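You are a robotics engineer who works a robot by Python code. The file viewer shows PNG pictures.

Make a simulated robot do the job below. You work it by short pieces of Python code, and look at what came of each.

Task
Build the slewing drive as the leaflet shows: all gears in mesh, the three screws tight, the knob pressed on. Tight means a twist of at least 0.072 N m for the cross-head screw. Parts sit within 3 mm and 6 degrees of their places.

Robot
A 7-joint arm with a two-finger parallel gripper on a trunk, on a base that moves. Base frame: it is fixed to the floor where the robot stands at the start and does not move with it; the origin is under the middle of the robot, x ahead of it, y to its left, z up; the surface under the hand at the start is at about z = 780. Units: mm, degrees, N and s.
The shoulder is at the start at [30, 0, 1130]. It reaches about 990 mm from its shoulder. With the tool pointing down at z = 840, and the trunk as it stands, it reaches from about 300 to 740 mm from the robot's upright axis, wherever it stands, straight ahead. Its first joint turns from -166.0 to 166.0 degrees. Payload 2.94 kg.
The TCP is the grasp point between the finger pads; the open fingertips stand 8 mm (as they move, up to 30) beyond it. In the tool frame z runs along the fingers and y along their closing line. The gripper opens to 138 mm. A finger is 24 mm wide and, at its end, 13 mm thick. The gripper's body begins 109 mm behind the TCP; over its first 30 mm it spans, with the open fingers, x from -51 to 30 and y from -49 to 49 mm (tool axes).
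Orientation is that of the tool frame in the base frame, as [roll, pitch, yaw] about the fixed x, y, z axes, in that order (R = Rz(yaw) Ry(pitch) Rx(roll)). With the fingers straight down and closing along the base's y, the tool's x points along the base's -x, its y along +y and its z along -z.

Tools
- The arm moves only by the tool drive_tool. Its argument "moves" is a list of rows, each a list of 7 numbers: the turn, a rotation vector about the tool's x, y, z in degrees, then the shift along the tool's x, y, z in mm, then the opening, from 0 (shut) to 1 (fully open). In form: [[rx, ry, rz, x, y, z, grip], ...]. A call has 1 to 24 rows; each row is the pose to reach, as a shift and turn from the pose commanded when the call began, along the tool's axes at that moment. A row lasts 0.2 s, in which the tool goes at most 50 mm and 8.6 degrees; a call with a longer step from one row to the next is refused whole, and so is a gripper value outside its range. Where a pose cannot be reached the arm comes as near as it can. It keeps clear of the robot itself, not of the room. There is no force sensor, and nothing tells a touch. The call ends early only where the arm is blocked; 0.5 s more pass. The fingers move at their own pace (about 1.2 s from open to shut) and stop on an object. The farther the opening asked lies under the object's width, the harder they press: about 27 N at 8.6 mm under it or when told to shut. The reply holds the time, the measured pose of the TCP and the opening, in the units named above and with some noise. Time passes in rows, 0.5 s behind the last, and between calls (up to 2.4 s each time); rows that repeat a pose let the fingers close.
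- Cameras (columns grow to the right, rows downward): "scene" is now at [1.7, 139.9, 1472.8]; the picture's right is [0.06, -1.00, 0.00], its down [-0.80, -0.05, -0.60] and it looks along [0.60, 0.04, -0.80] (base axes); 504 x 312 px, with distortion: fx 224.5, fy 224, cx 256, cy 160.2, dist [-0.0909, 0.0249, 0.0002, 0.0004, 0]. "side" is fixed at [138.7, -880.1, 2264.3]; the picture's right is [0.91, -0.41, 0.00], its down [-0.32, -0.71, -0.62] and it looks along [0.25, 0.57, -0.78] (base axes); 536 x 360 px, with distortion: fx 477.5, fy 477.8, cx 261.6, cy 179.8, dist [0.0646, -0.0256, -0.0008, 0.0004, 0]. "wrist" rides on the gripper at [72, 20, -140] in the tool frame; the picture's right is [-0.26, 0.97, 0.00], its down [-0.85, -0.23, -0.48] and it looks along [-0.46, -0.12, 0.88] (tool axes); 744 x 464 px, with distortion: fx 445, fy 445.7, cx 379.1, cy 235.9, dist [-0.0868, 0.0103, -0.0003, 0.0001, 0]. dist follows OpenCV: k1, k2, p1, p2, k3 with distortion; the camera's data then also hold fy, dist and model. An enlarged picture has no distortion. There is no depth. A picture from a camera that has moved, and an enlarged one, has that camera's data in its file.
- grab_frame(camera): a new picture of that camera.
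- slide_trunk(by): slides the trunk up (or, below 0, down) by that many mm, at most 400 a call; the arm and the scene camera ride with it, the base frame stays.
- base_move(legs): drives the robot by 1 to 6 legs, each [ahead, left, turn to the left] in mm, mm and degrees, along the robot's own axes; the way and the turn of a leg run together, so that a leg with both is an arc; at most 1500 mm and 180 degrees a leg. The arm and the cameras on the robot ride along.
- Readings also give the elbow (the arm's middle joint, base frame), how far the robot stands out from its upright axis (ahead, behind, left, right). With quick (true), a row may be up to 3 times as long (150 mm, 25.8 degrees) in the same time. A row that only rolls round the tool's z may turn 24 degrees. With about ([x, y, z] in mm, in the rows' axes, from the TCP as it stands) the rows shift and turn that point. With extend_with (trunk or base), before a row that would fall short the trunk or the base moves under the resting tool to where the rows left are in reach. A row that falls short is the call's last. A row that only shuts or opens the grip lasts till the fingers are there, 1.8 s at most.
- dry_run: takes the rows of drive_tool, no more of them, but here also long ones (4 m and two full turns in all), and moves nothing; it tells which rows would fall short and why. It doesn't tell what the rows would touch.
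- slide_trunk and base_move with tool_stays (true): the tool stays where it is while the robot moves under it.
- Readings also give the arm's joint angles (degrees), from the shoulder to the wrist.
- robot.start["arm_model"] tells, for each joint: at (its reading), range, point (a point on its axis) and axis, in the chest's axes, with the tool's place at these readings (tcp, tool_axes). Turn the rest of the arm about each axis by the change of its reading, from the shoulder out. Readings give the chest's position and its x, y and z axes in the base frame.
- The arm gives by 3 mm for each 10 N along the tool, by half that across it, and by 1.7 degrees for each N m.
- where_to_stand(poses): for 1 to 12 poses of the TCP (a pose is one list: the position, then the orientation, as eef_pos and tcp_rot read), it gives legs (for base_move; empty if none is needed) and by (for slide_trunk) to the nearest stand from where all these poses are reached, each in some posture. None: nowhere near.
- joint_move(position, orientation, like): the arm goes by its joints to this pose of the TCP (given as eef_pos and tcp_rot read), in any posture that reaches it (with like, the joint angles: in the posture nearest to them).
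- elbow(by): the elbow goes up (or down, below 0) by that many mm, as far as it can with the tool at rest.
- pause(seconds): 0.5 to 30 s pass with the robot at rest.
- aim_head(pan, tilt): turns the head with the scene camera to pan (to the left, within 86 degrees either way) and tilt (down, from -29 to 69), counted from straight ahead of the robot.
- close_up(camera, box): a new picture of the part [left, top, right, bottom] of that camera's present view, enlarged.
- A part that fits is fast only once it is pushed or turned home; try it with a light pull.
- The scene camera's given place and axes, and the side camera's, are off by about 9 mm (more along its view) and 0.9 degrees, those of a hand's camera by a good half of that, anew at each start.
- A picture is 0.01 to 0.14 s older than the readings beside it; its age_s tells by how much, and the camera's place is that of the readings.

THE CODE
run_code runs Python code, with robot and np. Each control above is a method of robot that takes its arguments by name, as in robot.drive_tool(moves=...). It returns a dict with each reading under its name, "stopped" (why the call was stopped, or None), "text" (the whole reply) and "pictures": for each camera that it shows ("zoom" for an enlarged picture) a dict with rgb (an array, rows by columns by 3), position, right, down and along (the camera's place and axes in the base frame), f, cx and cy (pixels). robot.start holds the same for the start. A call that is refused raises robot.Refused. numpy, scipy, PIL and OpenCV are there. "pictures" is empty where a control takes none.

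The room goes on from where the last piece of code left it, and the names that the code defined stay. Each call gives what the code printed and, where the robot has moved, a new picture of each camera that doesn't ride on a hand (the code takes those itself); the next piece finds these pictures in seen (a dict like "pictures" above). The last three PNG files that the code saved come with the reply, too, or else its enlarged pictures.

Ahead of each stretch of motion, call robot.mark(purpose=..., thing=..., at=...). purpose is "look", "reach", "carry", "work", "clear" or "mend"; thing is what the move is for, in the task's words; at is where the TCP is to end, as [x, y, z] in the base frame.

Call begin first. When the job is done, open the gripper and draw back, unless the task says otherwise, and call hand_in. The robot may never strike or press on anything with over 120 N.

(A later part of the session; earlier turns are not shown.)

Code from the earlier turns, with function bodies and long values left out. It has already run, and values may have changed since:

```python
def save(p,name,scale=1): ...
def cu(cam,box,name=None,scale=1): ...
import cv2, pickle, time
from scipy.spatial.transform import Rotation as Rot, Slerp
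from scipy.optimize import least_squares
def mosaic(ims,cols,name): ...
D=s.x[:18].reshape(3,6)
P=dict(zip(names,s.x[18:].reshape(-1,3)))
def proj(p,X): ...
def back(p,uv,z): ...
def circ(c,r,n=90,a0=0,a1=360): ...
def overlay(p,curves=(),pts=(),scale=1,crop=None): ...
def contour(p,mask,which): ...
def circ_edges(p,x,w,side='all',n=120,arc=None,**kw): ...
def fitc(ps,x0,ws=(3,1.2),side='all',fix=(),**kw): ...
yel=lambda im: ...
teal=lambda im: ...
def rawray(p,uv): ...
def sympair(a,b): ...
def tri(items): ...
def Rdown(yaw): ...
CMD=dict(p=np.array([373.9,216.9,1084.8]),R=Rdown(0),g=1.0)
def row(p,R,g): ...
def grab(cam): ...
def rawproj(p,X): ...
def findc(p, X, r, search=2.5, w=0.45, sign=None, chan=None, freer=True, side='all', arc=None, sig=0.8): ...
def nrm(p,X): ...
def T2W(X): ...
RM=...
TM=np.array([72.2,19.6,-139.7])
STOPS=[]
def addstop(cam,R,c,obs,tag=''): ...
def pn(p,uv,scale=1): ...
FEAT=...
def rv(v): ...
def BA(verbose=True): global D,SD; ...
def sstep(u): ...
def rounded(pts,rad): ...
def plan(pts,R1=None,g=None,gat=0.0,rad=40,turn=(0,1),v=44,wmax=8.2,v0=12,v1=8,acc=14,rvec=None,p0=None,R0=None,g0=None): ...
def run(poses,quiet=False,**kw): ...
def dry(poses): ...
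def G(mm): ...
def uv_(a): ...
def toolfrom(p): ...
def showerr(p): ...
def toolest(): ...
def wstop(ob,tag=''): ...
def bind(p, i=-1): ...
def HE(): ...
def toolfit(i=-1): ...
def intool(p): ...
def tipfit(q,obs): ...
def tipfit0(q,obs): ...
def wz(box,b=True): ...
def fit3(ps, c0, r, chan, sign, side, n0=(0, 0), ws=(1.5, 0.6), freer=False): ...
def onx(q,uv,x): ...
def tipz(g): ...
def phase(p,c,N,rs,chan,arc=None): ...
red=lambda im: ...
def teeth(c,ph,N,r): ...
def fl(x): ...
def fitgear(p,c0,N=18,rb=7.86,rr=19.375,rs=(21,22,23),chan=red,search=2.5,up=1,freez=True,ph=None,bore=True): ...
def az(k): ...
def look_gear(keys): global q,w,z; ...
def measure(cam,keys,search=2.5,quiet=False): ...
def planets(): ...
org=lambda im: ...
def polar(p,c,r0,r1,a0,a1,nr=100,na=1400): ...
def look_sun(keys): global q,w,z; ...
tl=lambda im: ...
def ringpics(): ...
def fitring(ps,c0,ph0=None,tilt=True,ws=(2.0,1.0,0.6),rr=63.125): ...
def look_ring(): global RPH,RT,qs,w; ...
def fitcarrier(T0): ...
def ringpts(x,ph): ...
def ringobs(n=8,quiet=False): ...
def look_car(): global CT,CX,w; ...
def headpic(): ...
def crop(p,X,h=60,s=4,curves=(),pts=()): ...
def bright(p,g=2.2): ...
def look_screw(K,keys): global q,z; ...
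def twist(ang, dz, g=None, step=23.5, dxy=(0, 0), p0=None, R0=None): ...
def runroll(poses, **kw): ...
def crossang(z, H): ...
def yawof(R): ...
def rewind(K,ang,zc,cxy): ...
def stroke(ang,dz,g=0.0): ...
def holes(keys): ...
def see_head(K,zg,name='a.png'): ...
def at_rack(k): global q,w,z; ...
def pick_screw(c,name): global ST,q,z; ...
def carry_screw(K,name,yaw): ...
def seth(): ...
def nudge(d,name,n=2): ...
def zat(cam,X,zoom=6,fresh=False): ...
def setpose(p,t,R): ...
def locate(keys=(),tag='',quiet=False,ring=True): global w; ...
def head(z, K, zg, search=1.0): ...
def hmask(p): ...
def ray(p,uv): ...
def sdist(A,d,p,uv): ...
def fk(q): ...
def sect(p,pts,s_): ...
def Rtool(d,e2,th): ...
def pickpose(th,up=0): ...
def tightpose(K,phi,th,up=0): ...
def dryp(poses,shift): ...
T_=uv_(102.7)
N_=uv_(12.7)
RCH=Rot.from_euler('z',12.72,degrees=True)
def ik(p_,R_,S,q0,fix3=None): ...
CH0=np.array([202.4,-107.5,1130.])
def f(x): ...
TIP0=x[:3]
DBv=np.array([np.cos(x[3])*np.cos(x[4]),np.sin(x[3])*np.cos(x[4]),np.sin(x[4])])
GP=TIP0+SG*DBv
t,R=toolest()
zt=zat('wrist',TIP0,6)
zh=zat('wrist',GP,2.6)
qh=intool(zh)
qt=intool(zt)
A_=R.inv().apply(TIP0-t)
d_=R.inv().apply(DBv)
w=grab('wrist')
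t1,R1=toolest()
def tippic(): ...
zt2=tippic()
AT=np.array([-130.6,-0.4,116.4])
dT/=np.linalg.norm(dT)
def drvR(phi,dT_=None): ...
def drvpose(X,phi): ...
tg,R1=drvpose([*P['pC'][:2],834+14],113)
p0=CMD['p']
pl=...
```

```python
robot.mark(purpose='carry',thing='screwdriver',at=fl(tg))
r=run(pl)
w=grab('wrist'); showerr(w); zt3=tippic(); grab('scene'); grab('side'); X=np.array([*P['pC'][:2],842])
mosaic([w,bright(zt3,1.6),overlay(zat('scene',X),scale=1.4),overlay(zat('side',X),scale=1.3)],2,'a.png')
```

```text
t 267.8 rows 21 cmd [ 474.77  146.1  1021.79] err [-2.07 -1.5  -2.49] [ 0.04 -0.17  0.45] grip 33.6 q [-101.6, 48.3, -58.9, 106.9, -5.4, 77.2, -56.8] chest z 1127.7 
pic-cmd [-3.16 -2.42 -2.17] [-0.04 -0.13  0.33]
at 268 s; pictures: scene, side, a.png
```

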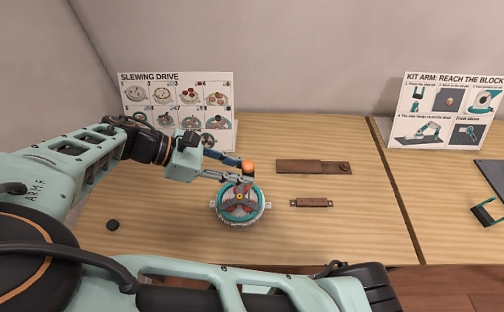

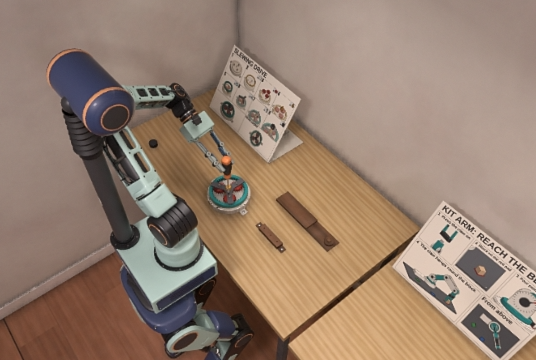

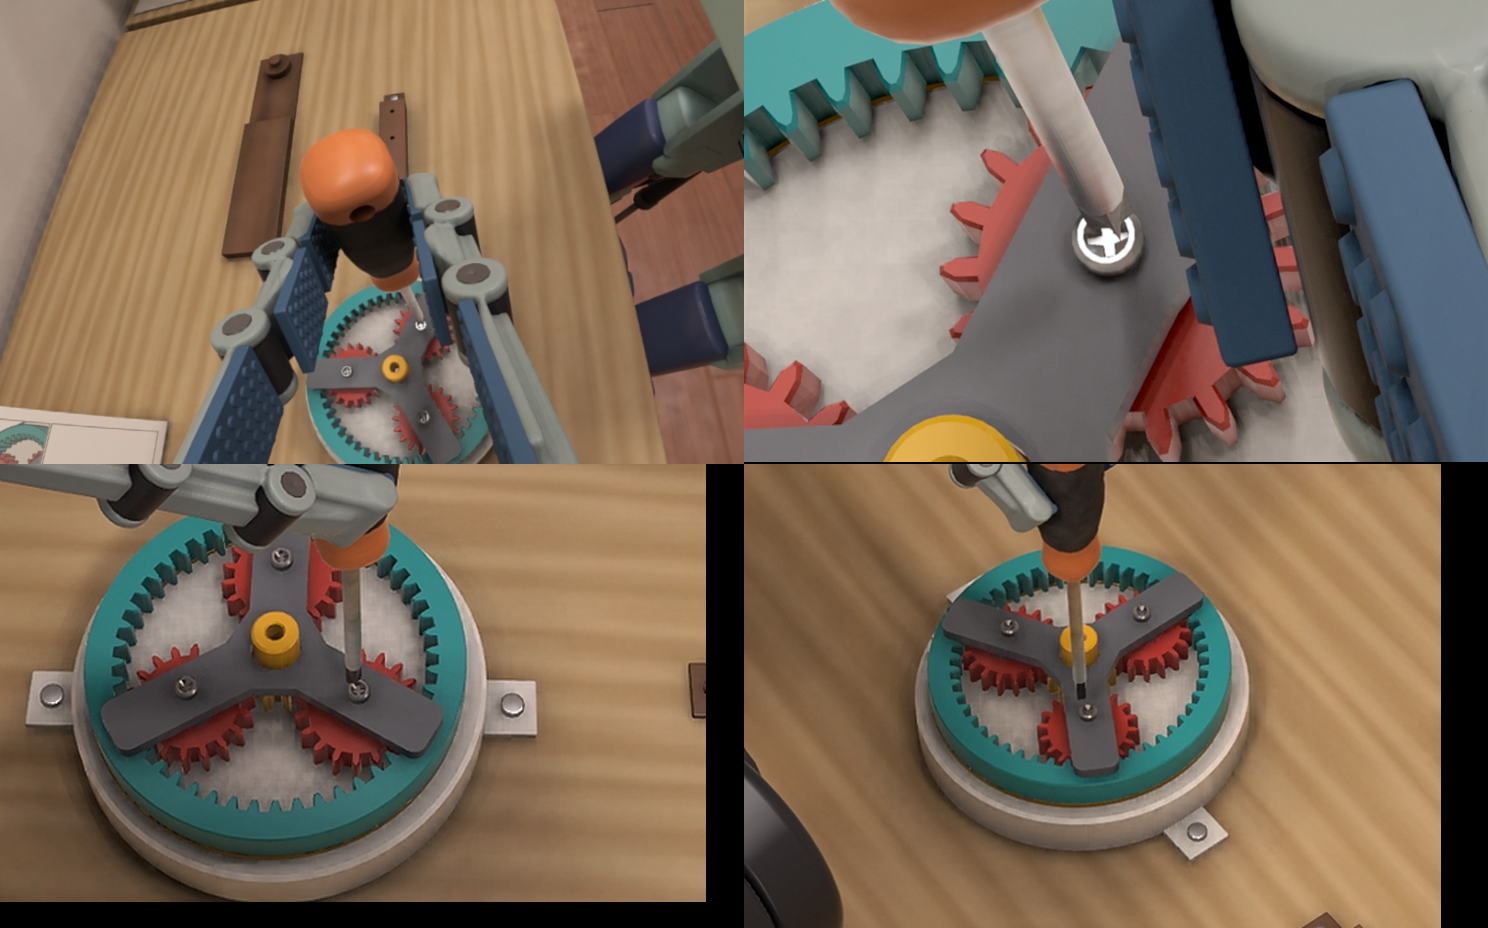

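```python
GUESS=np.array([-2.5,-2.0,-2.3])
for k in 'ABC': P['H'+k]=np.array([*P['p'+k][:2],834.1])
def locate(keys=(),tag='',quiet=False,ring=True):
    global w,GUESS
    w=grab('wrist'); t0,R0=toolest(); tg_=0.55*t0+0.45*(CMD['p']+GUESS)
    addstop('wrist',R0.as_matrix()@RM,t0+R0.apply(TM),{},tag); st=STOPS[-1]; setpose(w,tg_,R0)
    for it in range(3):
        ob={k:(v[0],v[1],6e-4) for k,v in ringobs(quiet=True).items()} if ring else {}
        ob.update(measure('wrist',keys,search=2.8,quiet=True)[0]); st['obs']=ob
        X=np.array([P[k] for k in ob]); o=np.array(list(ob.values()))
        def f(e):
            d=D[2]+e; q_=(X-st['c']-st['R']@d[:3])@(st['R']@rv(d[3:])); return np.r_[((q_[:,:2]/q_[:,2:]-o[:,:2])/o[:,2:]).ravel(),e/np.array([.6]*3+[.07]*3)]
        s=least_squares(f,np.zeros(6),loss='soft_l1',f_scale=2); st['e']=s.x; t,R=toolfit()
        if s.cost<8: break
        setpose(w,t,R)
    GUESS=t-CMD['p']
    if not quiet: print('loc cost',round(s.cost,1),[k for k in ob if k[0]!='g'],'off',t-CMD['p'],np.degrees((R*CMD['R'].inv()).as_rotvec()))
    return t,R
t,R=locate(['HA','HB'])
def outer(cam):
    # enlarged picture of a fixed camera, shifted so that the sun's hub falls where it is
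    p=zat(cam,P['hub']-[0,0,8]); x,e,n=findc(p,P['hub'],3.4,sign=1,search=3,w=0.8); p['cx']+=(proj(p,x[:3])-proj(p,P['hub']))[0]; p['cy']+=0
    du=proj(dict(p,cx=p['cx']),P['hub']); return p,x
def outer(cam):
    p=zat(cam,P['hub']-[0,0,8]); x,e,n=findc(p,P['hub'],3.45,sign=1,search=3,w=0.8); d=proj(p,x[:3])-proj(p,P['hub']); p['cx']+=d[0]; p['cy']+=d[1]; return p
def drvview(K,t,R,name='a.png'):
    global zt3,ps,pd
    zt3=bind(tippic()); tip=t+R.apply(AT); ax=[tip-R.apply(dT)*s_ for s_ in (0,5,10,17.5,30)]; H=P['H'+K]
    grab('scene'); grab('side'); ps=outer('scene'); pd=outer('side'); X=0.5*(tip+H)+[0,0,2]
    print('tip - head',tip-H,'lean',np.degrees(R.apply(dT)[:2]))
    mosaic([crop(bright(zt3,1.4),X,55,4.4,[ax,circ(H,3.6,16)]),crop(bright(ps,1.5),X,30,8,[ax,circ(H,3.6,12)]),crop(bright(pd,1.5),X,30,8,[ax,circ(H,3.6,12)])],3,name)
    return tip-H
drvview('C',t,R)
```

```text
loc cost 3.2 ['HA'] off [-2.27 -0.65 -3.16] [ 0.07 -0.16  0.41]
tip - head [-1.64 -0.38 10.74] lean [0.16 0.07]
at 268 s; pictures: a.png
```

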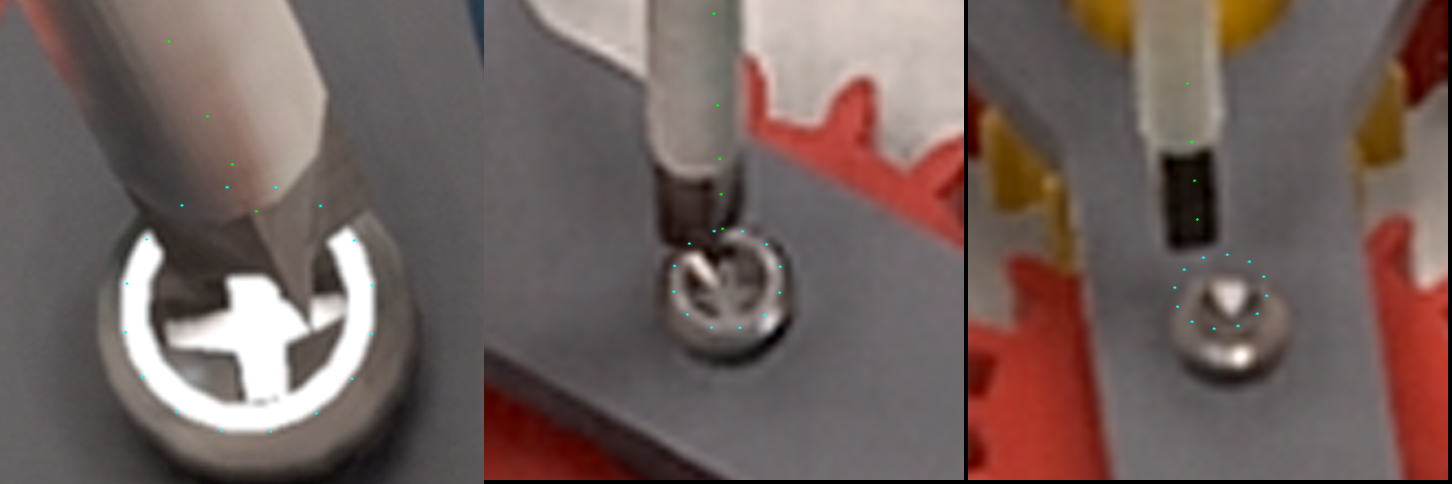

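```python
def outer(cam,avg=4):
    p=zat(cam,P['hub']-[0,0,8]); acc=p['rgb'].astype(np.float32)
    for i in range(avg-1): acc+=zat(cam,P['hub']-[0,0,8])['rgb']
    p['rgb']=(acc/avg).astype(np.uint8)
    Gs=np.array([P[f'g{k}'] for k in range(6)]); c=Gs.mean(0)
    for w_ in (2.0,1.0):
        x,e,n=fitc([p],[*c,73.6],ws=(w_,w_*.7),fix=(2,),side='far',chan=teal,sign=-1); d=proj(p,x[:3])-proj(p,c); p['cx']+=d[0]; p['cy']+=d[1]
    xr,ph,e,n=fitring([p],c,tilt=False,ws=(1.0,0.8)); d=proj(p,xr[:3])-proj(p,c); p['cx']+=d[0]; p['cy']+=d[1]
    return p
grab('scene'); grab('side'); ps=outer('scene'); pd=outer('side'); tip=t+R.apply(AT); dn=R.apply(dT)
X=tip+[0,0,8]; cur=[[tip-dn*s_ for s_ in (0,5,10,17.5,30,45)],circ(P['HC'],3.6,12),circ(P['HB'],3.6,12),circ(P['hub'],8,24)]
mosaic([crop(bright(ps,1.5),X,45,8,cur),crop(bright(pd,1.5),X,45,8,cur)],2,'a.png')
print([((proj(p,X)+.5)*8).astype(int)-360 for p in (ps,pd)])
```

```text
[array([2112, 1055]), array([1774, 1303])]
at 268 s; pictures: a.png
```

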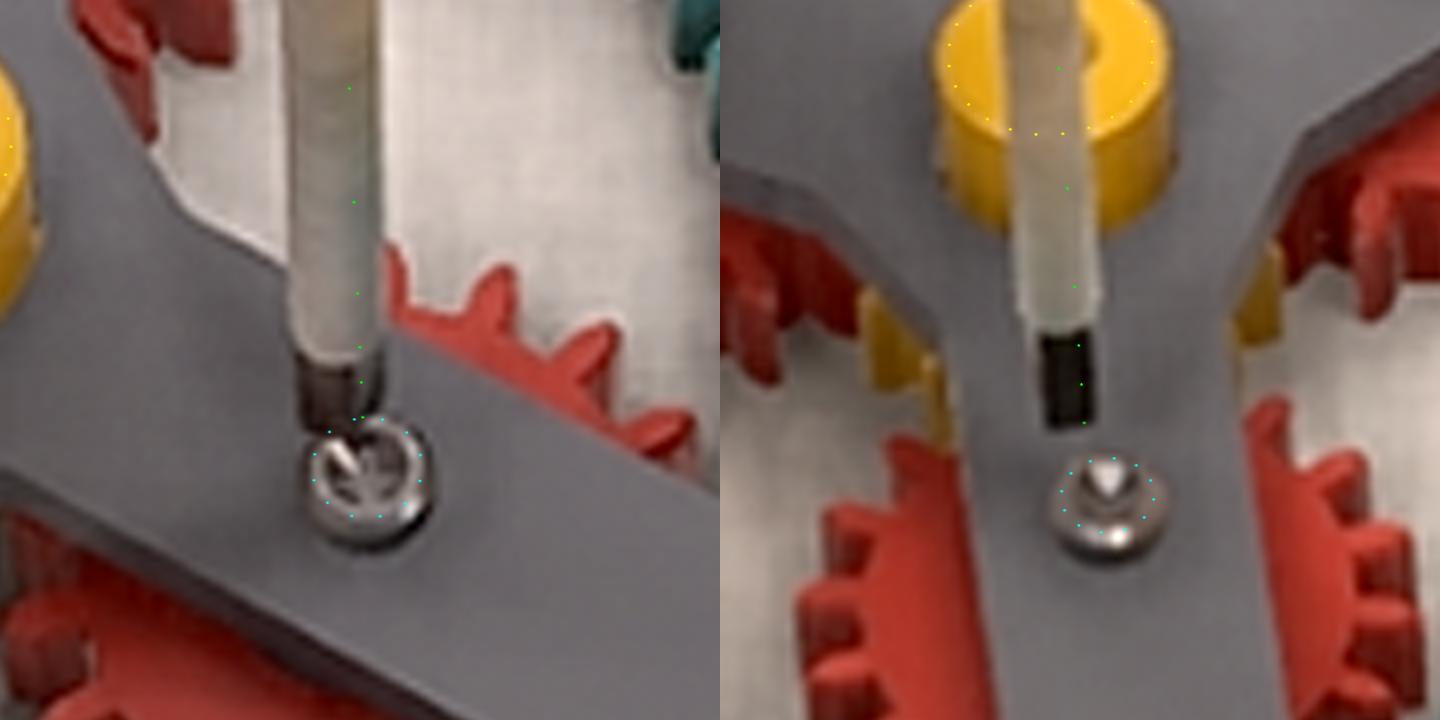

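```python
AT=AT+R.inv().apply(-0.2*N_+1.4*T_+[0,0,-1.0]); print(AT)
X=0.5*(tip+P['HC'])+[0,0,2]; o=((proj(zt3,X)+.5)*4.4).astype(int)-242
def bp(uv,zz=833.): return back(zt3,(np.array(uv)+o+.5)/4.4-.5,zz)
for a,b in [((229,283),(246,401)),((271,279),(287,398)),((165,321),(335,293)),((172,349),(342,320))]:
    d=bp(b)-bp(a); print(np.degrees(np.arctan2(d[1],d[0]))%90)
def drvview(K,t,R,name='a.png',fixed=True):
    global zt3,ps,pd
    zt3=bind(tippic()); tip=t+R.apply(AT); dn=R.apply(dT); e2=np.cross(R.apply([0,1,0]),dn); e2/=np.linalg.norm(e2); e2*=np.sign(e2@-R.apply([0,0,1])); e3=np.cross(dn,e2)
    bl=[tip-dn*3.2+3*u for u in (e2,-e2,e3,-e3)]; ax=[tip-dn*s_ for s_ in (0,15,30)]+bl; H=P['H'+K]; X=H+[0,0,4]
    print('tip - head',tip-H,'lean',np.degrees(dn[:2]),'phi',round(np.degrees(np.arctan2(e2[1],e2[0])),2))
    ims=[crop(bright(zt3,1.4),X,55,4.4,[ax,circ(H,3.6,16)])]
    if fixed:
        grab('scene'); grab('side'); ps=outer('scene',2); pd=outer('side',2); ims+=[crop(bright(p,1.5),X,30,8,[ax,circ(H,3.6,12)]) for p in (ps,pd)]
    if name: mosaic(ims,3,name)
    return tip-H,ims
dd,_=drvview('C',t,R)
```

```text
[-132.23   -0.46  115.82]
20.679233093348557
20.050118538026553
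21.072527124554483
21.424582542214296
tip - head [-2.14  0.94  9.74] lean [0.16 0.07] phi 113.41
at 268 s; pictures: a.png
```

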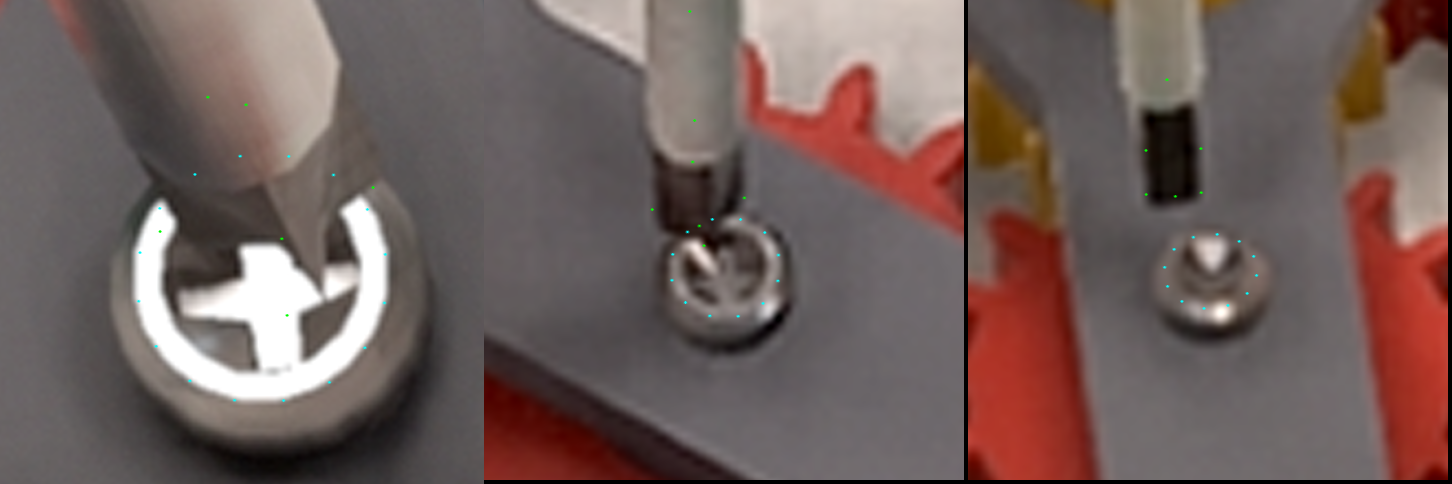

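```python
tip=t+R.apply(AT); acc=np.mean([tippic()['rgb'].astype(np.float32) for i in range(4)],0); zz=bind(tippic()); zz['rgb']=acc.astype(np.uint8)
zp=dict(intool(zt2)); 
def orthoT(q,AT_,s_,half=6,res=0.02):
    # view of the plane square to the shaft, s_ above the tip; down = toward the wrist
    e2=np.cross([0,1,0],dT); e2/=np.linalg.norm(e2); e2*=np.sign(-e2[2]); e3=np.cross(dT,e2); n=int(2*half/res); g=(np.arange(n)-(n-1)/2)*res
    X=AT_-dT*s_+g[:,None,None]*e2-g[None,:,None]*e3; uv=proj(q,X).astype(np.float32); im=cv2.remap(q['rgb'],uv[...,0],uv[...,1],cv2.INTER_CUBIC)
    cv2.circle(im,(n//2,n//2),int(3/res),(0,255,0),1); cv2.drawMarker(im,(n//2,n//2),(0,255,0),cv2.MARKER_CROSS,20,1); return im
mosaic([orthoT(bright(zp,1.3),AT,3.2),orthoT(bright(intool(zz),1.6),AT,3.2)],2,'a.png')
e2=np.cross([0,1,0],dT); e2/=np.linalg.norm(e2); e2*=np.sign(-e2[2]); e3=np.cross(dT,e2); print(R.apply(e2),R.apply(-e3))
```

```text
[-0.4   0.92 -0.  ] [-0.92 -0.4  -0.  ]
at 268 s; pictures: a.png
```

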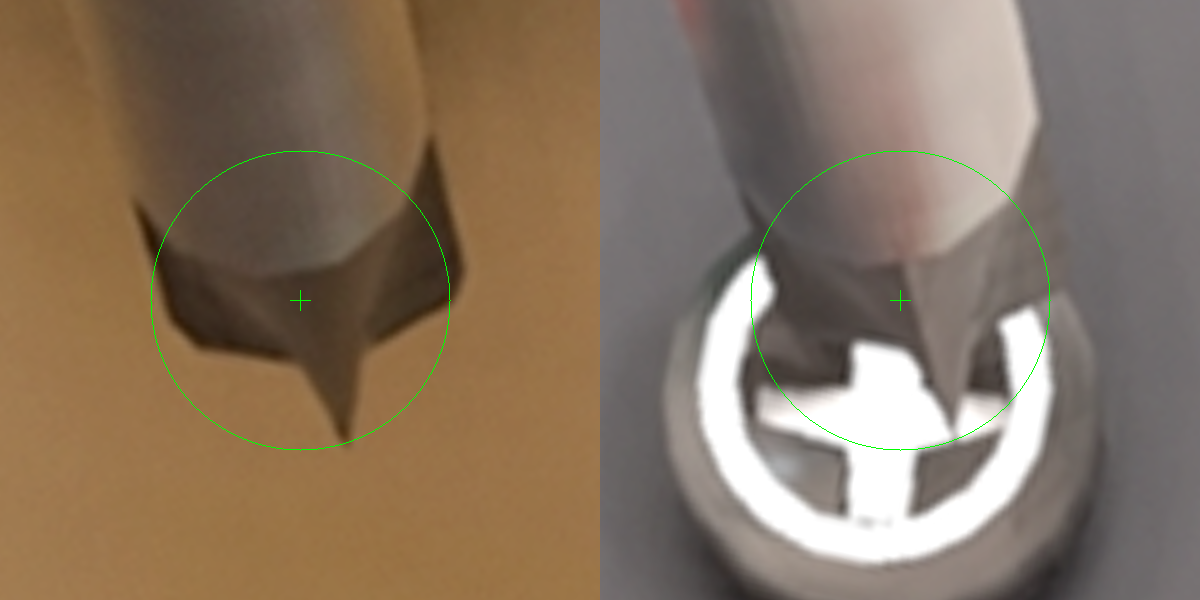

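```python
AT=AT-0.5*e3-0.2*e2; BL=10.0
def drvview(K,t,R,name='a.png',fixed=True):
    global zt3,ps,pd
    zt3=bind(tippic()); tip=t+R.apply(AT); dn=R.apply(dT); H=P['H'+K]; X=H+[0,0,3]; E2=R.apply(e2)
    print('tip - head',tip-H,'lean',np.degrees(dn[:2]),'blade dir',round(np.degrees(np.arctan2(E2[1],E2[0]))+BL,2))
    ax=[tip-dn*s_ for s_ in (0,15,30)]+[tip-dn*3.2+3*Rot.from_euler('z',BL+a,degrees=True).apply(E2) for a in (0,90,180,270)]
    ims=[orthoT(bright(intool(zt3),1.5),AT,3.2,6,0.025)]
    if fixed:
        grab('scene'); grab('side'); ps=outer('scene',2); pd=outer('side',2); ims+=[crop(bright(p,1.5),X,30,8,[ax,circ(H,3.6,12)]) for p in (ps,pd)]
    if name: mosaic(ims,3,name)
    return tip-H,ims
ROFF=Rot.from_rotvec(np.radians([0.05,-0.16,0.4]))
def cmdfor(X,phi):
    # commanded pose that puts the real tip at X, by the last measured offset
    R_=drvR(phi); return np.asarray(X,float)-(ROFF*R_).apply(AT)-GUESS,R_
tg,R1=cmdfor(P['HC']+[0,0,2.5],100.4)
robot.mark(purpose='carry',thing='screwdriver',at=fl(tg))
def tipmove(X1,phi1,n,ease=True):
    # rows along which the tip goes straight, turning about the shaft
    E2=CMD['R'].apply(e2); phi0=np.degrees(np.arctan2(E2[1],E2[0])); X0=CMD['p']+CMD['R'].apply(AT); p1,R1=cmdfor(X1,phi1); X1c=p1+R1.apply(AT); out=[]
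    for i in range(1,n+1):
        u=i/n; u=0.5*u+0.5*sstep(u) if ease else u; R_=drvR(phi0+(phi1-phi0)*u); out.append((X0+(X1c-X0)*u-R_.apply(AT),R_,CMD['g']))
    return out
r=run(tipmove(P['HC']+[0,0,2.5],100.4,4))
t,R=locate(['HA']); dd,_=drvview('C',t,R)
```

```text
t 269.1 rows 4 cmd [ 481.26  146.81 1014.56] err [-3.16 -1.41 -3.86] [-0.01 -0.12  0.26] grip 33.6 q [-93.4, 52.8, -58.2, 99.6, 0.6, 85.2, -55.0] chest z 1126.3 
loc cost 9.2 ['HA'] off [-2.77 -1.17 -2.46] [ 0.   -0.07  0.42]
tip - head [-0.78 -0.66  3.21] lean [0.07 0.  ] blade dir 110.82
at 269 s; pictures: scene, side, a.png
```

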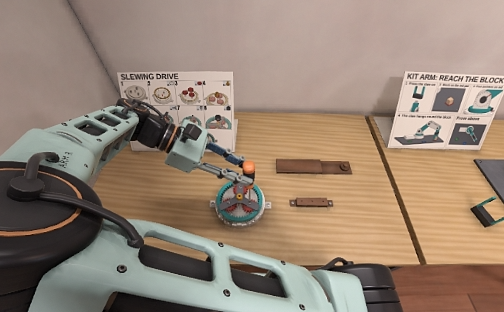

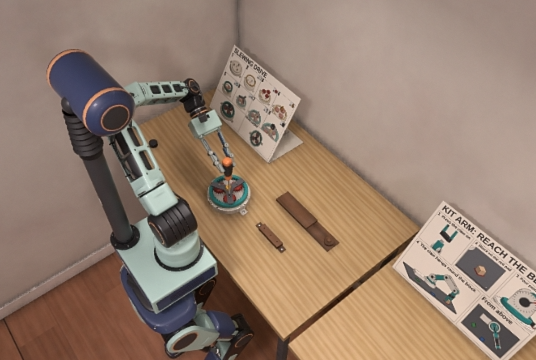

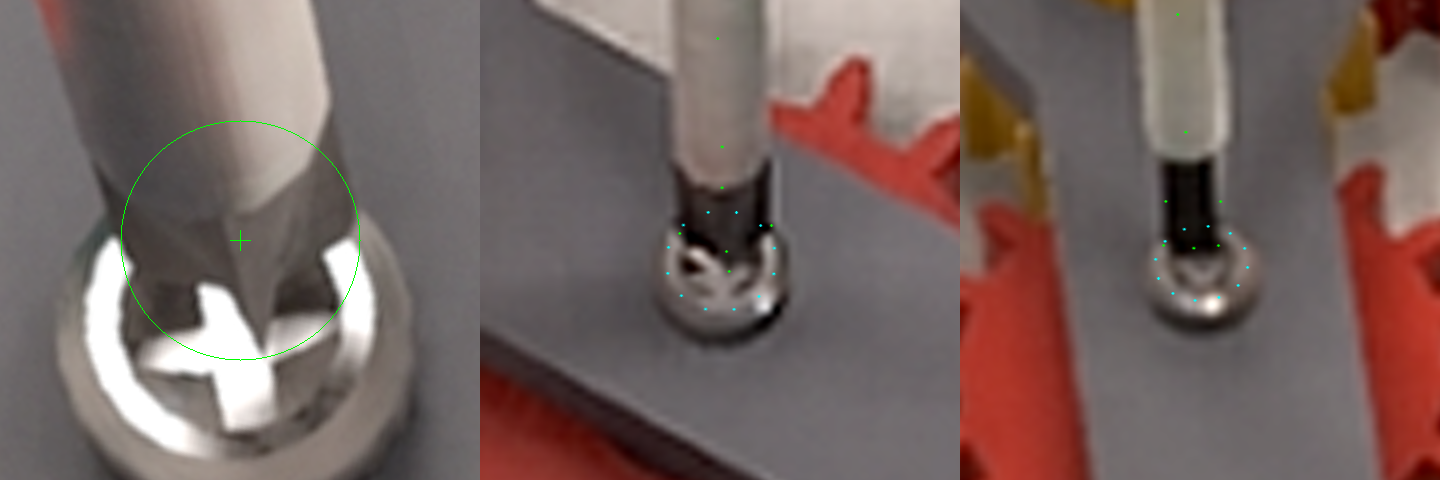

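```python
p0=CMD['p']; R0=CMD['R']; c_=np.array([0.85,0.55,0])
robot.mark(purpose='work',thing='screwdriver in screw 3',at=fl(p0+c_-[0,0,8.5]))
r=run([(p0+c_-[0,0,dz],R0,CMD['g']) for dz in (1.2,3.0,5.0,7.0,8.5)])
t,R=locate(['HA']); dd,_=drvview('C',t,R)
```

```text
t 270.2 rows 5 cmd [ 482.11  147.36 1006.06] err [-1.21 -1.56 -0.26] [-0.11 -0.08  0.48] grip 33.6 q [-92.8, 53.5, -57.6, 99.2, 0.9, 85.0, -54.9] chest z 1126.5 
loc cost 7.4 ['HA'] off [-2.65 -0.69  0.58] [-0.13 -0.03  0.48]
tip - head [ 0.11 -0.02 -2.21] lean [ 0.03 -0.13] blade dir 110.88
at 270 s; pictures: scene, side, a.png
```

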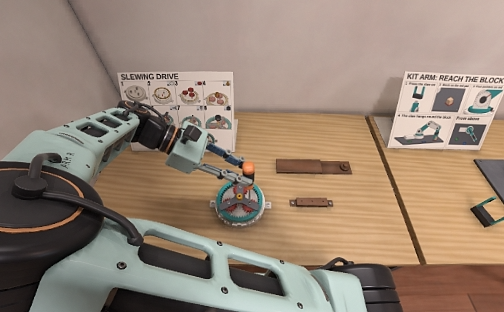

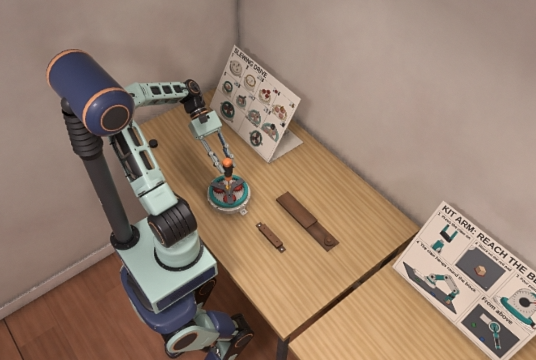

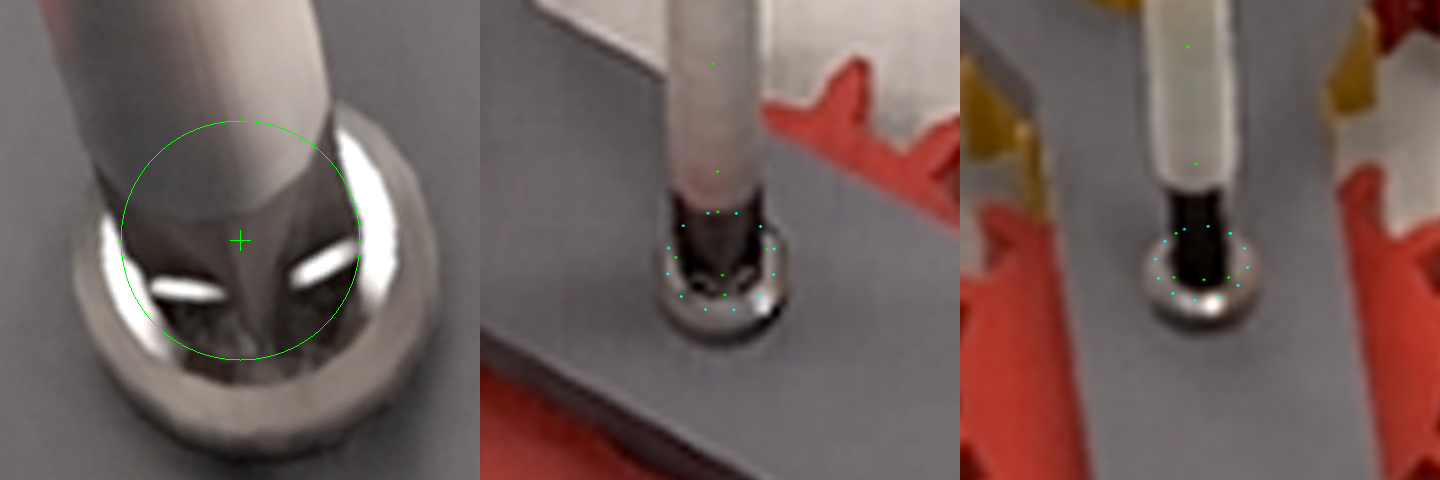

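```python
def drvturn(ang,dz=0.0,step=5.0,dxy=(0,0)):
    E2=CMD['R'].apply(e2); phi0=np.degrees(np.arctan2(E2[1],E2[0])); X0=CMD['p']+CMD['R'].apply(AT); n=int(np.ceil(abs(ang)/step)); out=[]
    for i in range(1,n+1):
        u=i/n; R_=drvR(phi0-ang*u); out.append((X0+np.array([dxy[0]*u,dxy[1]*u,-dz*min(1,2*u)])-R_.apply(AT),R_,CMD['g']))
    return out
pl=drvturn(20,0.7,4)
robot.mark(purpose='work',thing='screw 3',at=fl(pl[-1][0]))
r=run(pl)
t,R=locate(['HA']); dd,_=drvview('C',t,R)
```

```text
t 271.7 rows 5 cmd [ 488.65  147.4  1005.36] err [-2.25 -1.4   1.14] [-0.02  0.06  0.22] grip 33.6 q [-81.4, 58.2, -57.6, 89.7, 9.2, 97.5, -49.6] chest z 1126.7 
loc cost 55.6 ['HA'] off [-3.11 -0.59  3.76] [-0.02  0.11  0.38]
tip - head [-0.82  0.36  0.25] lean [-0.11 -0.02] blade dir 90.78
at 272 s; pictures: scene, side, a.png
```

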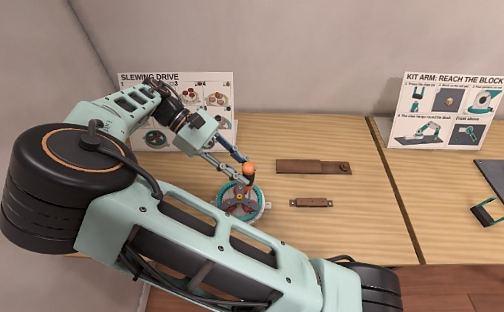

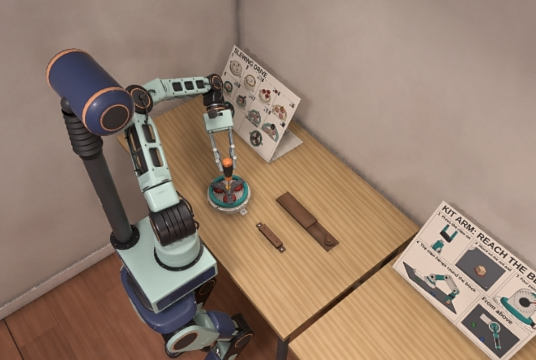

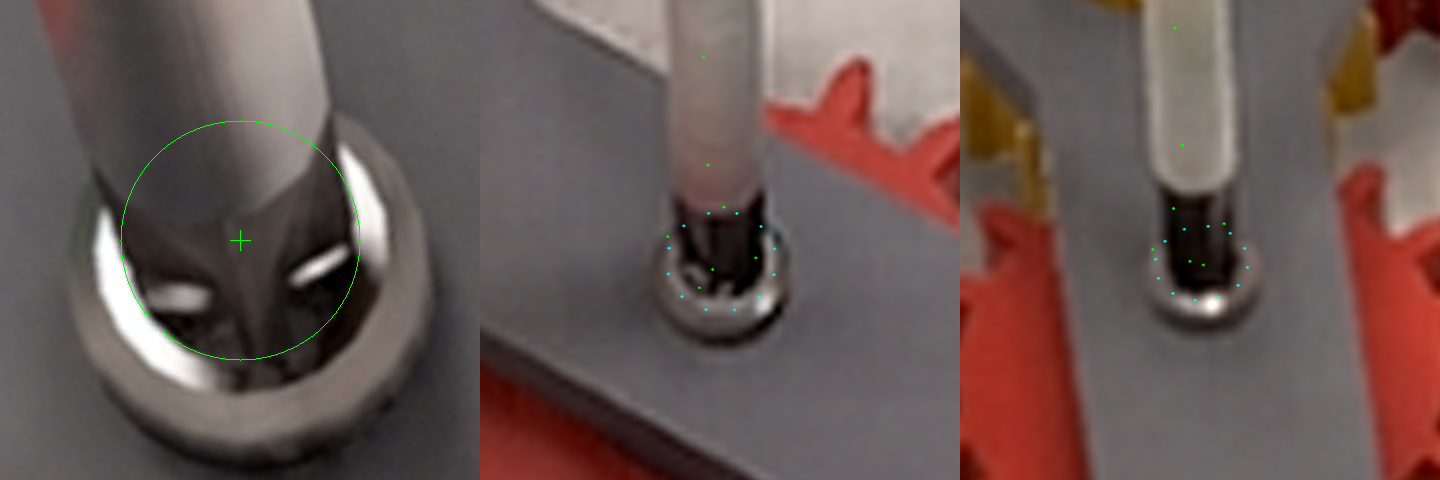

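```python
FEAT['hub']=(8.0,None)
im_a=orthoT(bright(intool(zt3),1.5),AT,3.2,6,0.025)
pl=drvturn(20,0.0,4)
robot.mark(purpose='work',thing='screw 3',at=fl(pl[-1][0]))
r=run(pl)
GUESS=np.array([-2.6,-0.9,1.2]); t,R=locate(['HA','HB','hub']); dd,ims=drvview('C',t,R)
```

```text
t 273.1 rows 5 cmd [ 494.81  145.19 1005.36] err [-2.71 -0.79  1.64] [-0.37  0.21  0.6 ] grip 33.6 q [-71.2, 61.6, -58.3, 83.2, 17.8, 108.0, -42.4] chest z 1126.9 
loc cost 3.7 ['HA', 'hub'] off [-2.28 -0.48  1.07] [-0.18  0.16  0.53]
tip - head [-0.12 -0.11 -2.38] lean [-0.16 -0.18] blade dir 70.93
at 273 s; pictures: scene, side, a.png
```

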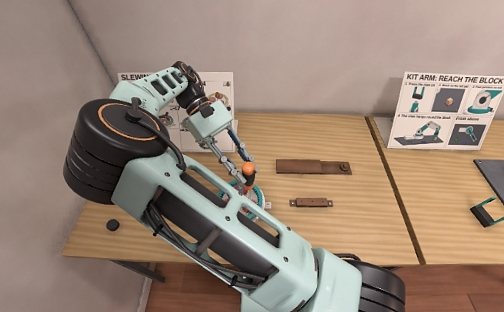

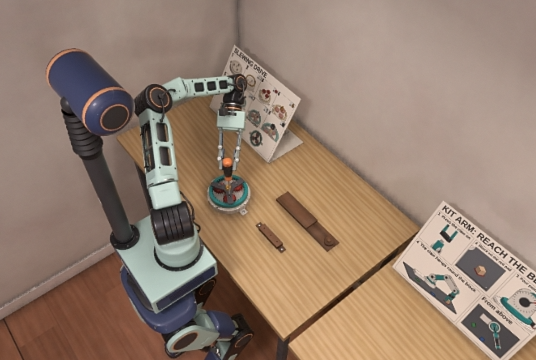

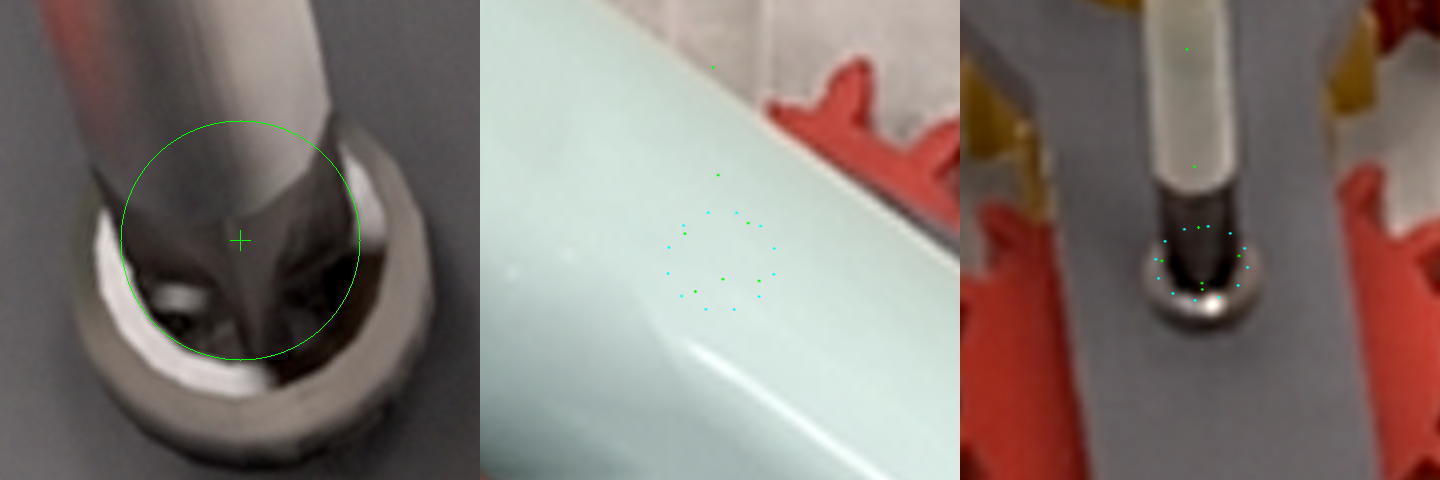

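```python
pl=drvturn(10,0,4); print(dry(pl))
X0=CMD['p']+CMD['R'].apply(AT)
for top in (150,160):
    seq=[(X0+[0,0,12]-drvR(a).apply(AT),drvR(a),CMD['g']) for a in np.linspace(60.4,top,12)]+[(X0-drvR(top).apply(AT),drvR(top),CMD['g'])]
    print(top,dry(seq))
for phi in (50,100,130,150,160):
    q_,e=ik(X0-drvR(phi).apply(AT),drvR(phi),np.array([40.1,-133.9,-3]),np.array([-80,50,-58,100,0,90,-50.]),-58); pts=fk(q_)[2]; print(phi,q_.round(0),'elbow',pts[3].round(0),'wrist',RCH.apply(pts[5])+CH0)
save(np.zeros((8,8,3),np.uint8),'a.png')
```

```text
every row is in reach
150 every row is in reach
160 every row is in reach
50 [-66.  72. -58.  55.  38. 129. -21.] elbow [198. 306.  96.] wrist [ 600.5   447.54 1164.89]
100 [-89.  67. -58.  68.  12. 106. -53.] elbow [ 63. 338. 124.] wrist [ 403.5   500.36 1164.88]
130 [-107.   58.  -58.   89.   -1.   82.  -63.] elbow [-37. 310. 173.] wrist [ 290.3   447.59 1164.88]
150 [-119.   51.  -58.  105.  -12.   64.  -65.] elbow [-83. 268. 214.] wrist [ 236.42  383.4  1164.88]
160 [-123.   46.  -58.  113.  -19.   55.  -64.] elbow [-96. 243. 237.] wrist [ 218.64  345.28 1164.88]
at 273 s; pictures: scene, side, a.png
```

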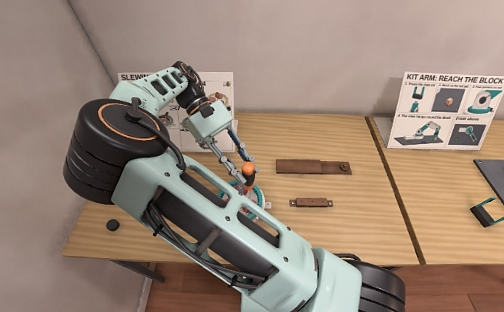

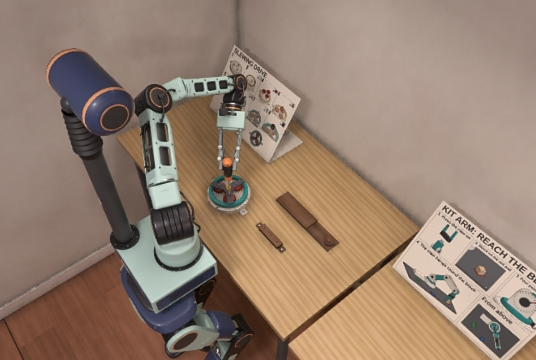

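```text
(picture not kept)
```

```python
pl=drvturn(10,0,4)
robot.mark(purpose='work',thing='screw 3',at=fl(pl[-1][0]))
r=run(pl)
t,R=locate(['HA','HB','hub']); dd,ims=drvview('C',t,R,None,False); im_a=ims[0]
def rebite(K,phi1,up=6.0,off=(-2.6,-1.0,-2.6)):
    # lift out, swing about the shaft, stop with the tip 'up' over the head
    global GUESS
    E2=CMD['R'].apply(e2); phi0=np.degrees(np.arctan2(E2[1],E2[0])); X0=CMD['p']+CMD['R'].apply(AT); GUESS=np.array(off)
    p1,R1=cmdfor(P['H'+K]+[0,0,up],phi1); X1=p1+R1.apply(AT); hop=np.linalg.norm((X1-X0)[:2])>5; top=X1[2]+(14 if hop else 2)
    pl=plan([[*X0[:2],top],[*X1[:2],top],X1] if hop else [[*X0[:2],top],X1],R1,p0=X0,rad=8 if hop else 1,turn=(0.15,0.85) if hop else (0.55,0.98),v=16,wmax=8,v0=8,v1=3,acc=7,rvec=CMD['R'].inv().apply([0,0,phi1-phi0]))
    return [(X-R_.apply(AT),R_,g) for X,R_,g in pl]
pl=rebite('C',148); print(len(pl),[(q_[0]+q_[1].apply(AT))[2].round(1) for q_ in pl],dry(pl))
robot.mark(purpose='work',thing='screw 3',at=fl(pl[-1][0]))
r=run(pl); t,R=locate(['HA','HB','hub']); dd,ims=drvview('C',t,R,None)
mosaic([im_a]+ims,4,'a.png')
```

```text
t 274.1 rows 3 cmd [ 497.51  143.32 1005.36] err [-2.11 -1.82  1.44] [-0.22  0.25  0.62] grip 33.6 q [-66.5, 62.4, -58.4, 81.5, 22.0, 112.0, -37.8] chest z 1126.9 
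loc cost 8.9 ['HA', 'hub'] off [-1.99 -0.67  1.28] [-0.09  0.25  0.59]
tip - head [-0.12 -0.06 -2.17] lean [-0.25 -0.1 ] blade dir 60.99
15 [np.float64(837.9), np.float64(839.5), np.float64(840.1), np.float64(840.7), np.float64(841.1), np.float64(841.6), np.float64(842.0), np.float64(842.5), np.float64(842.9), np.float64(843.4), np.float64(843.9), np.float64(844.0), np.float64(843.5), np.float64(843.1), np.float64(842.7)] every row is in reach
t 278.1 rows 15 cmd [ 469.06  138.55 1017.45] err [-2.56 -1.65 -1.85] [-0.02 -0.25 -0.04] grip 33.6 q [-85.0, 20.7, -16.8, 130.0, -48.4, 67.0, -32.4] chest z 1126.9 
loc cost 12.7 ['HA', 'HB', 'hub'] off [-2.71 -1.16 -3.25] [ 0.02 -0.27 -0.04]
tip - head [ 0.14 -0.36  5.39] lean [0.27 0.02] blade dir 157.96
at 278 s; pictures: scene, side, a.png
```

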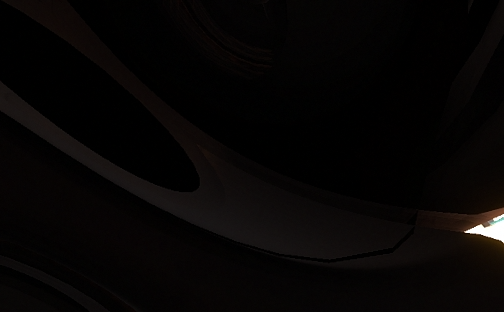

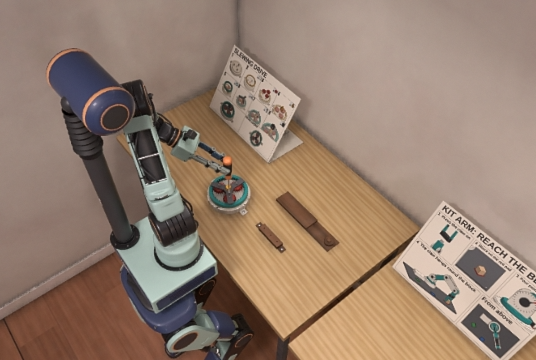

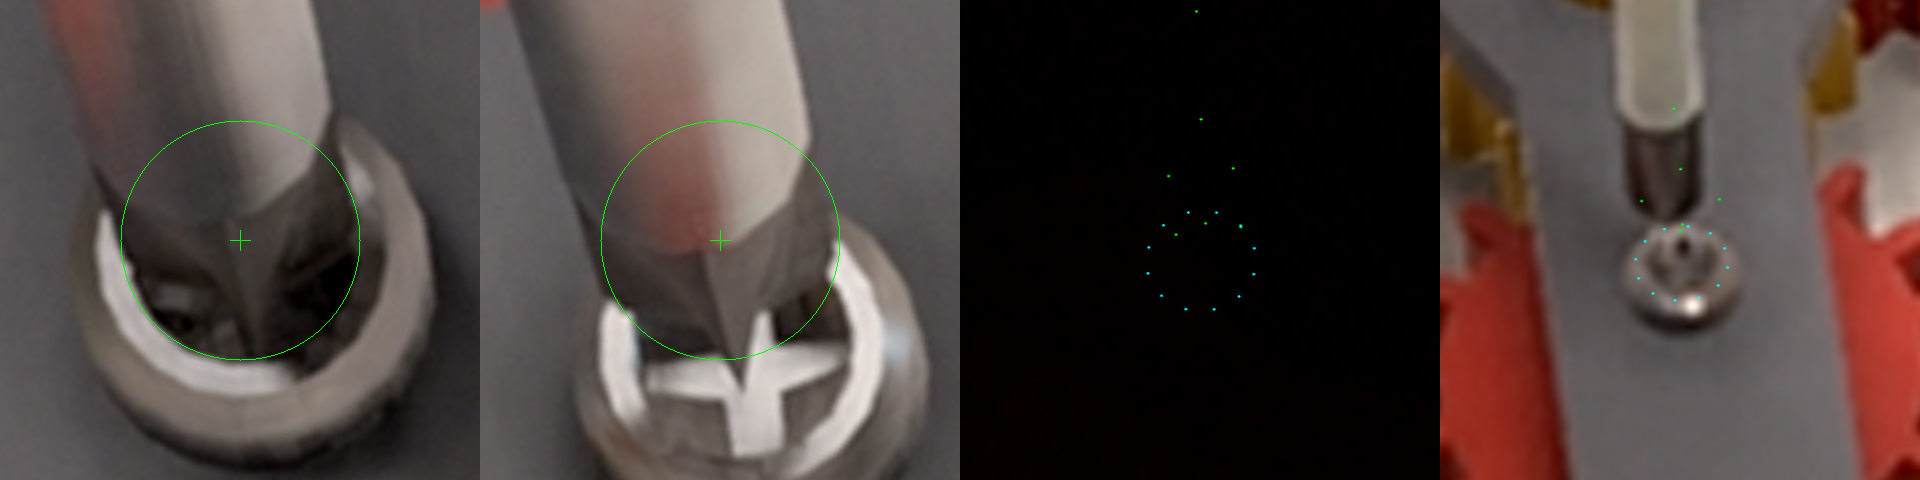

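```python
AT=AT+0.8*e2
def seat(K,phi,depth=-5.6):
    # into the recess; the last 3.3 mm are the push
    pl=tipmove(P['H'+K]+[0,0,0.8],phi,3); X0=pl[-1][0]
    return pl+[(X0-[0,0,dz],pl[-1][1],CMD['g']) for dz in np.array([.3,.6,.85,1.0])*(0.8-depth)]
ROFF=Rot.from_rotvec(np.radians([0.02,-0.25,0.0]))
pl=seat('C',142); robot.mark(purpose='work',thing='screw 3',at=fl(pl[-1][0]))
r=run(pl); GUESS=GUESS+[0,0,3]; t,R=locate(['HA','HB','hub']); dd,ims=drvview('C',t,R,None); mosaic([ims[0],ims[2]],2,'a.png')
```

```text
t 279.7 rows 7 cmd [ 470.72  140.03 1006.48] err [-1.62 -1.73 -0.78] [-0.   -0.28  0.25] grip 33.6 q [-83.1, 24.3, -17.1, 126.1, -44.4, 68.4, -32.2] chest z 1127.1 
loc cost 14.4 ['HA', 'HB', 'hub'] off [-2.72 -1.38 -0.47] [ 0.01 -0.27  0.18]
tip - head [ 0.08 -0.2  -2.82] lean [0.27 0.01] blade dir 152.17
at 280 s; pictures: scene, side, a.png
```

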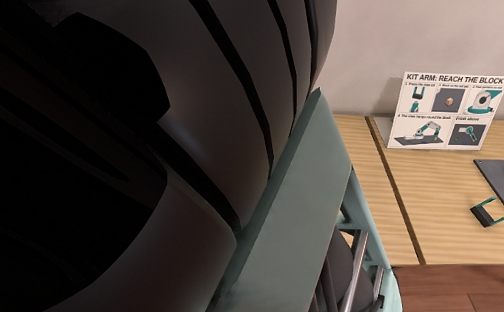

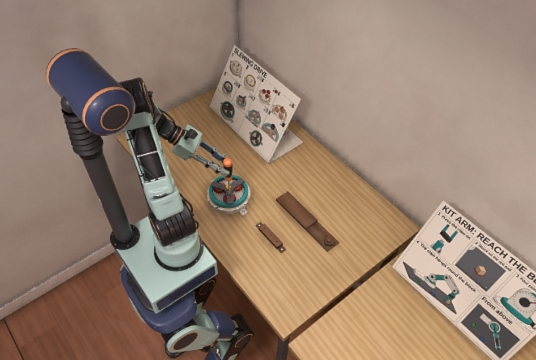

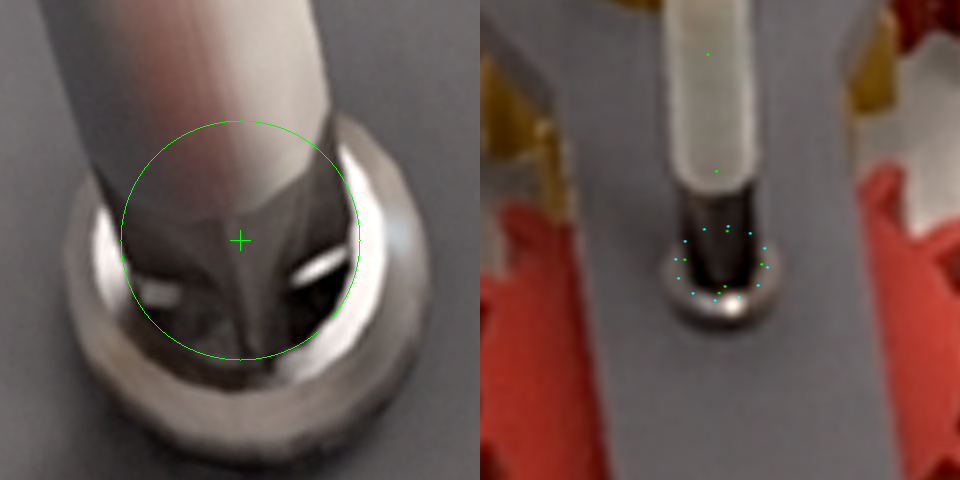

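```python
def turnlook(K,name,ang,dz=0.0):
    global t,R
    pl=drvturn(ang,dz,5); robot.mark(purpose='work',thing=name,at=fl(pl[-1][0]))
    r=run(pl); t,R=locate([k for k in ['HA','HB','HC','hub'] if k!='H'+K]); dd,ims=drvview(K,t,R,None); return [ims[0],ims[2]]
mosaic(turnlook('C','screw 3',30,0.7),2,'a.png')
```

```text
t 281.4 rows 6 cmd [ 478.2   145.64 1005.78] err [-2.9  -0.54  1.02] [-0.39 -0.16  0.9 ] grip 33.6 q [-73.0, 35.4, -19.2, 106.3, -26.4, 82.8, -33.2] chest z 1127.0 
loc cost 9.0 ['HA', 'HB', 'hub'] off [-2.56 -0.42 -0.  ] [-0.3  -0.12  0.82]
tip - head [-0.01 -0.14 -3.01] lean [ 0.12 -0.3 ] blade dir 122.82
at 281 s; pictures: scene, side, a.png
```

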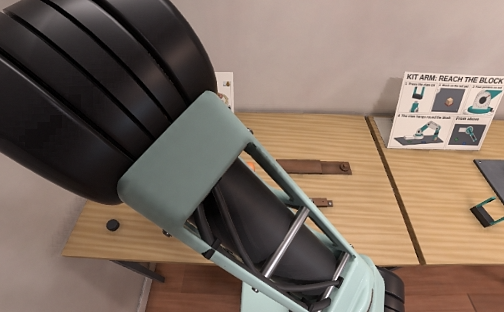

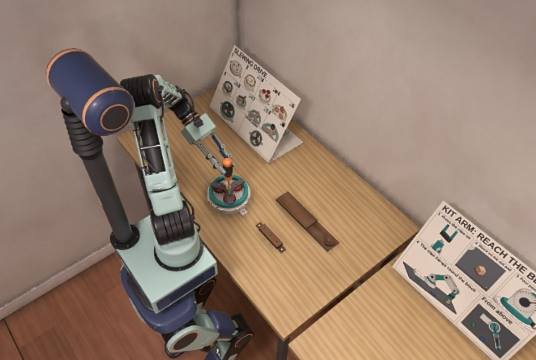

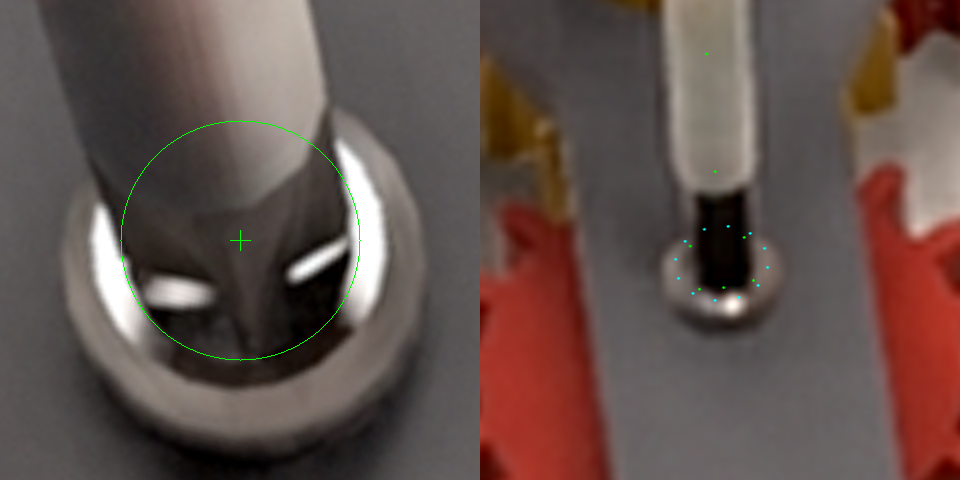

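```python
mosaic(turnlook('C','screw 3',15),2,'a.png')
```

```text
t 282.4 rows 3 cmd [ 482.76  146.81 1005.78] err [-2.56 -1.71  1.12] [-0.31 -0.15  0.46] grip 33.6 q [-67.3, 40.2, -20.7, 97.7, -18.2, 90.1, -31.3] chest z 1127.0 
loc cost 40.6 ['HA', 'HB', 'hub'] off [-2.84 -0.36  1.17] [-0.23 -0.12  0.61]
tip - head [-0.34  0.05 -1.87] lean [ 0.12 -0.23] blade dir 107.61
at 282 s; pictures: scene, side, a.png
```

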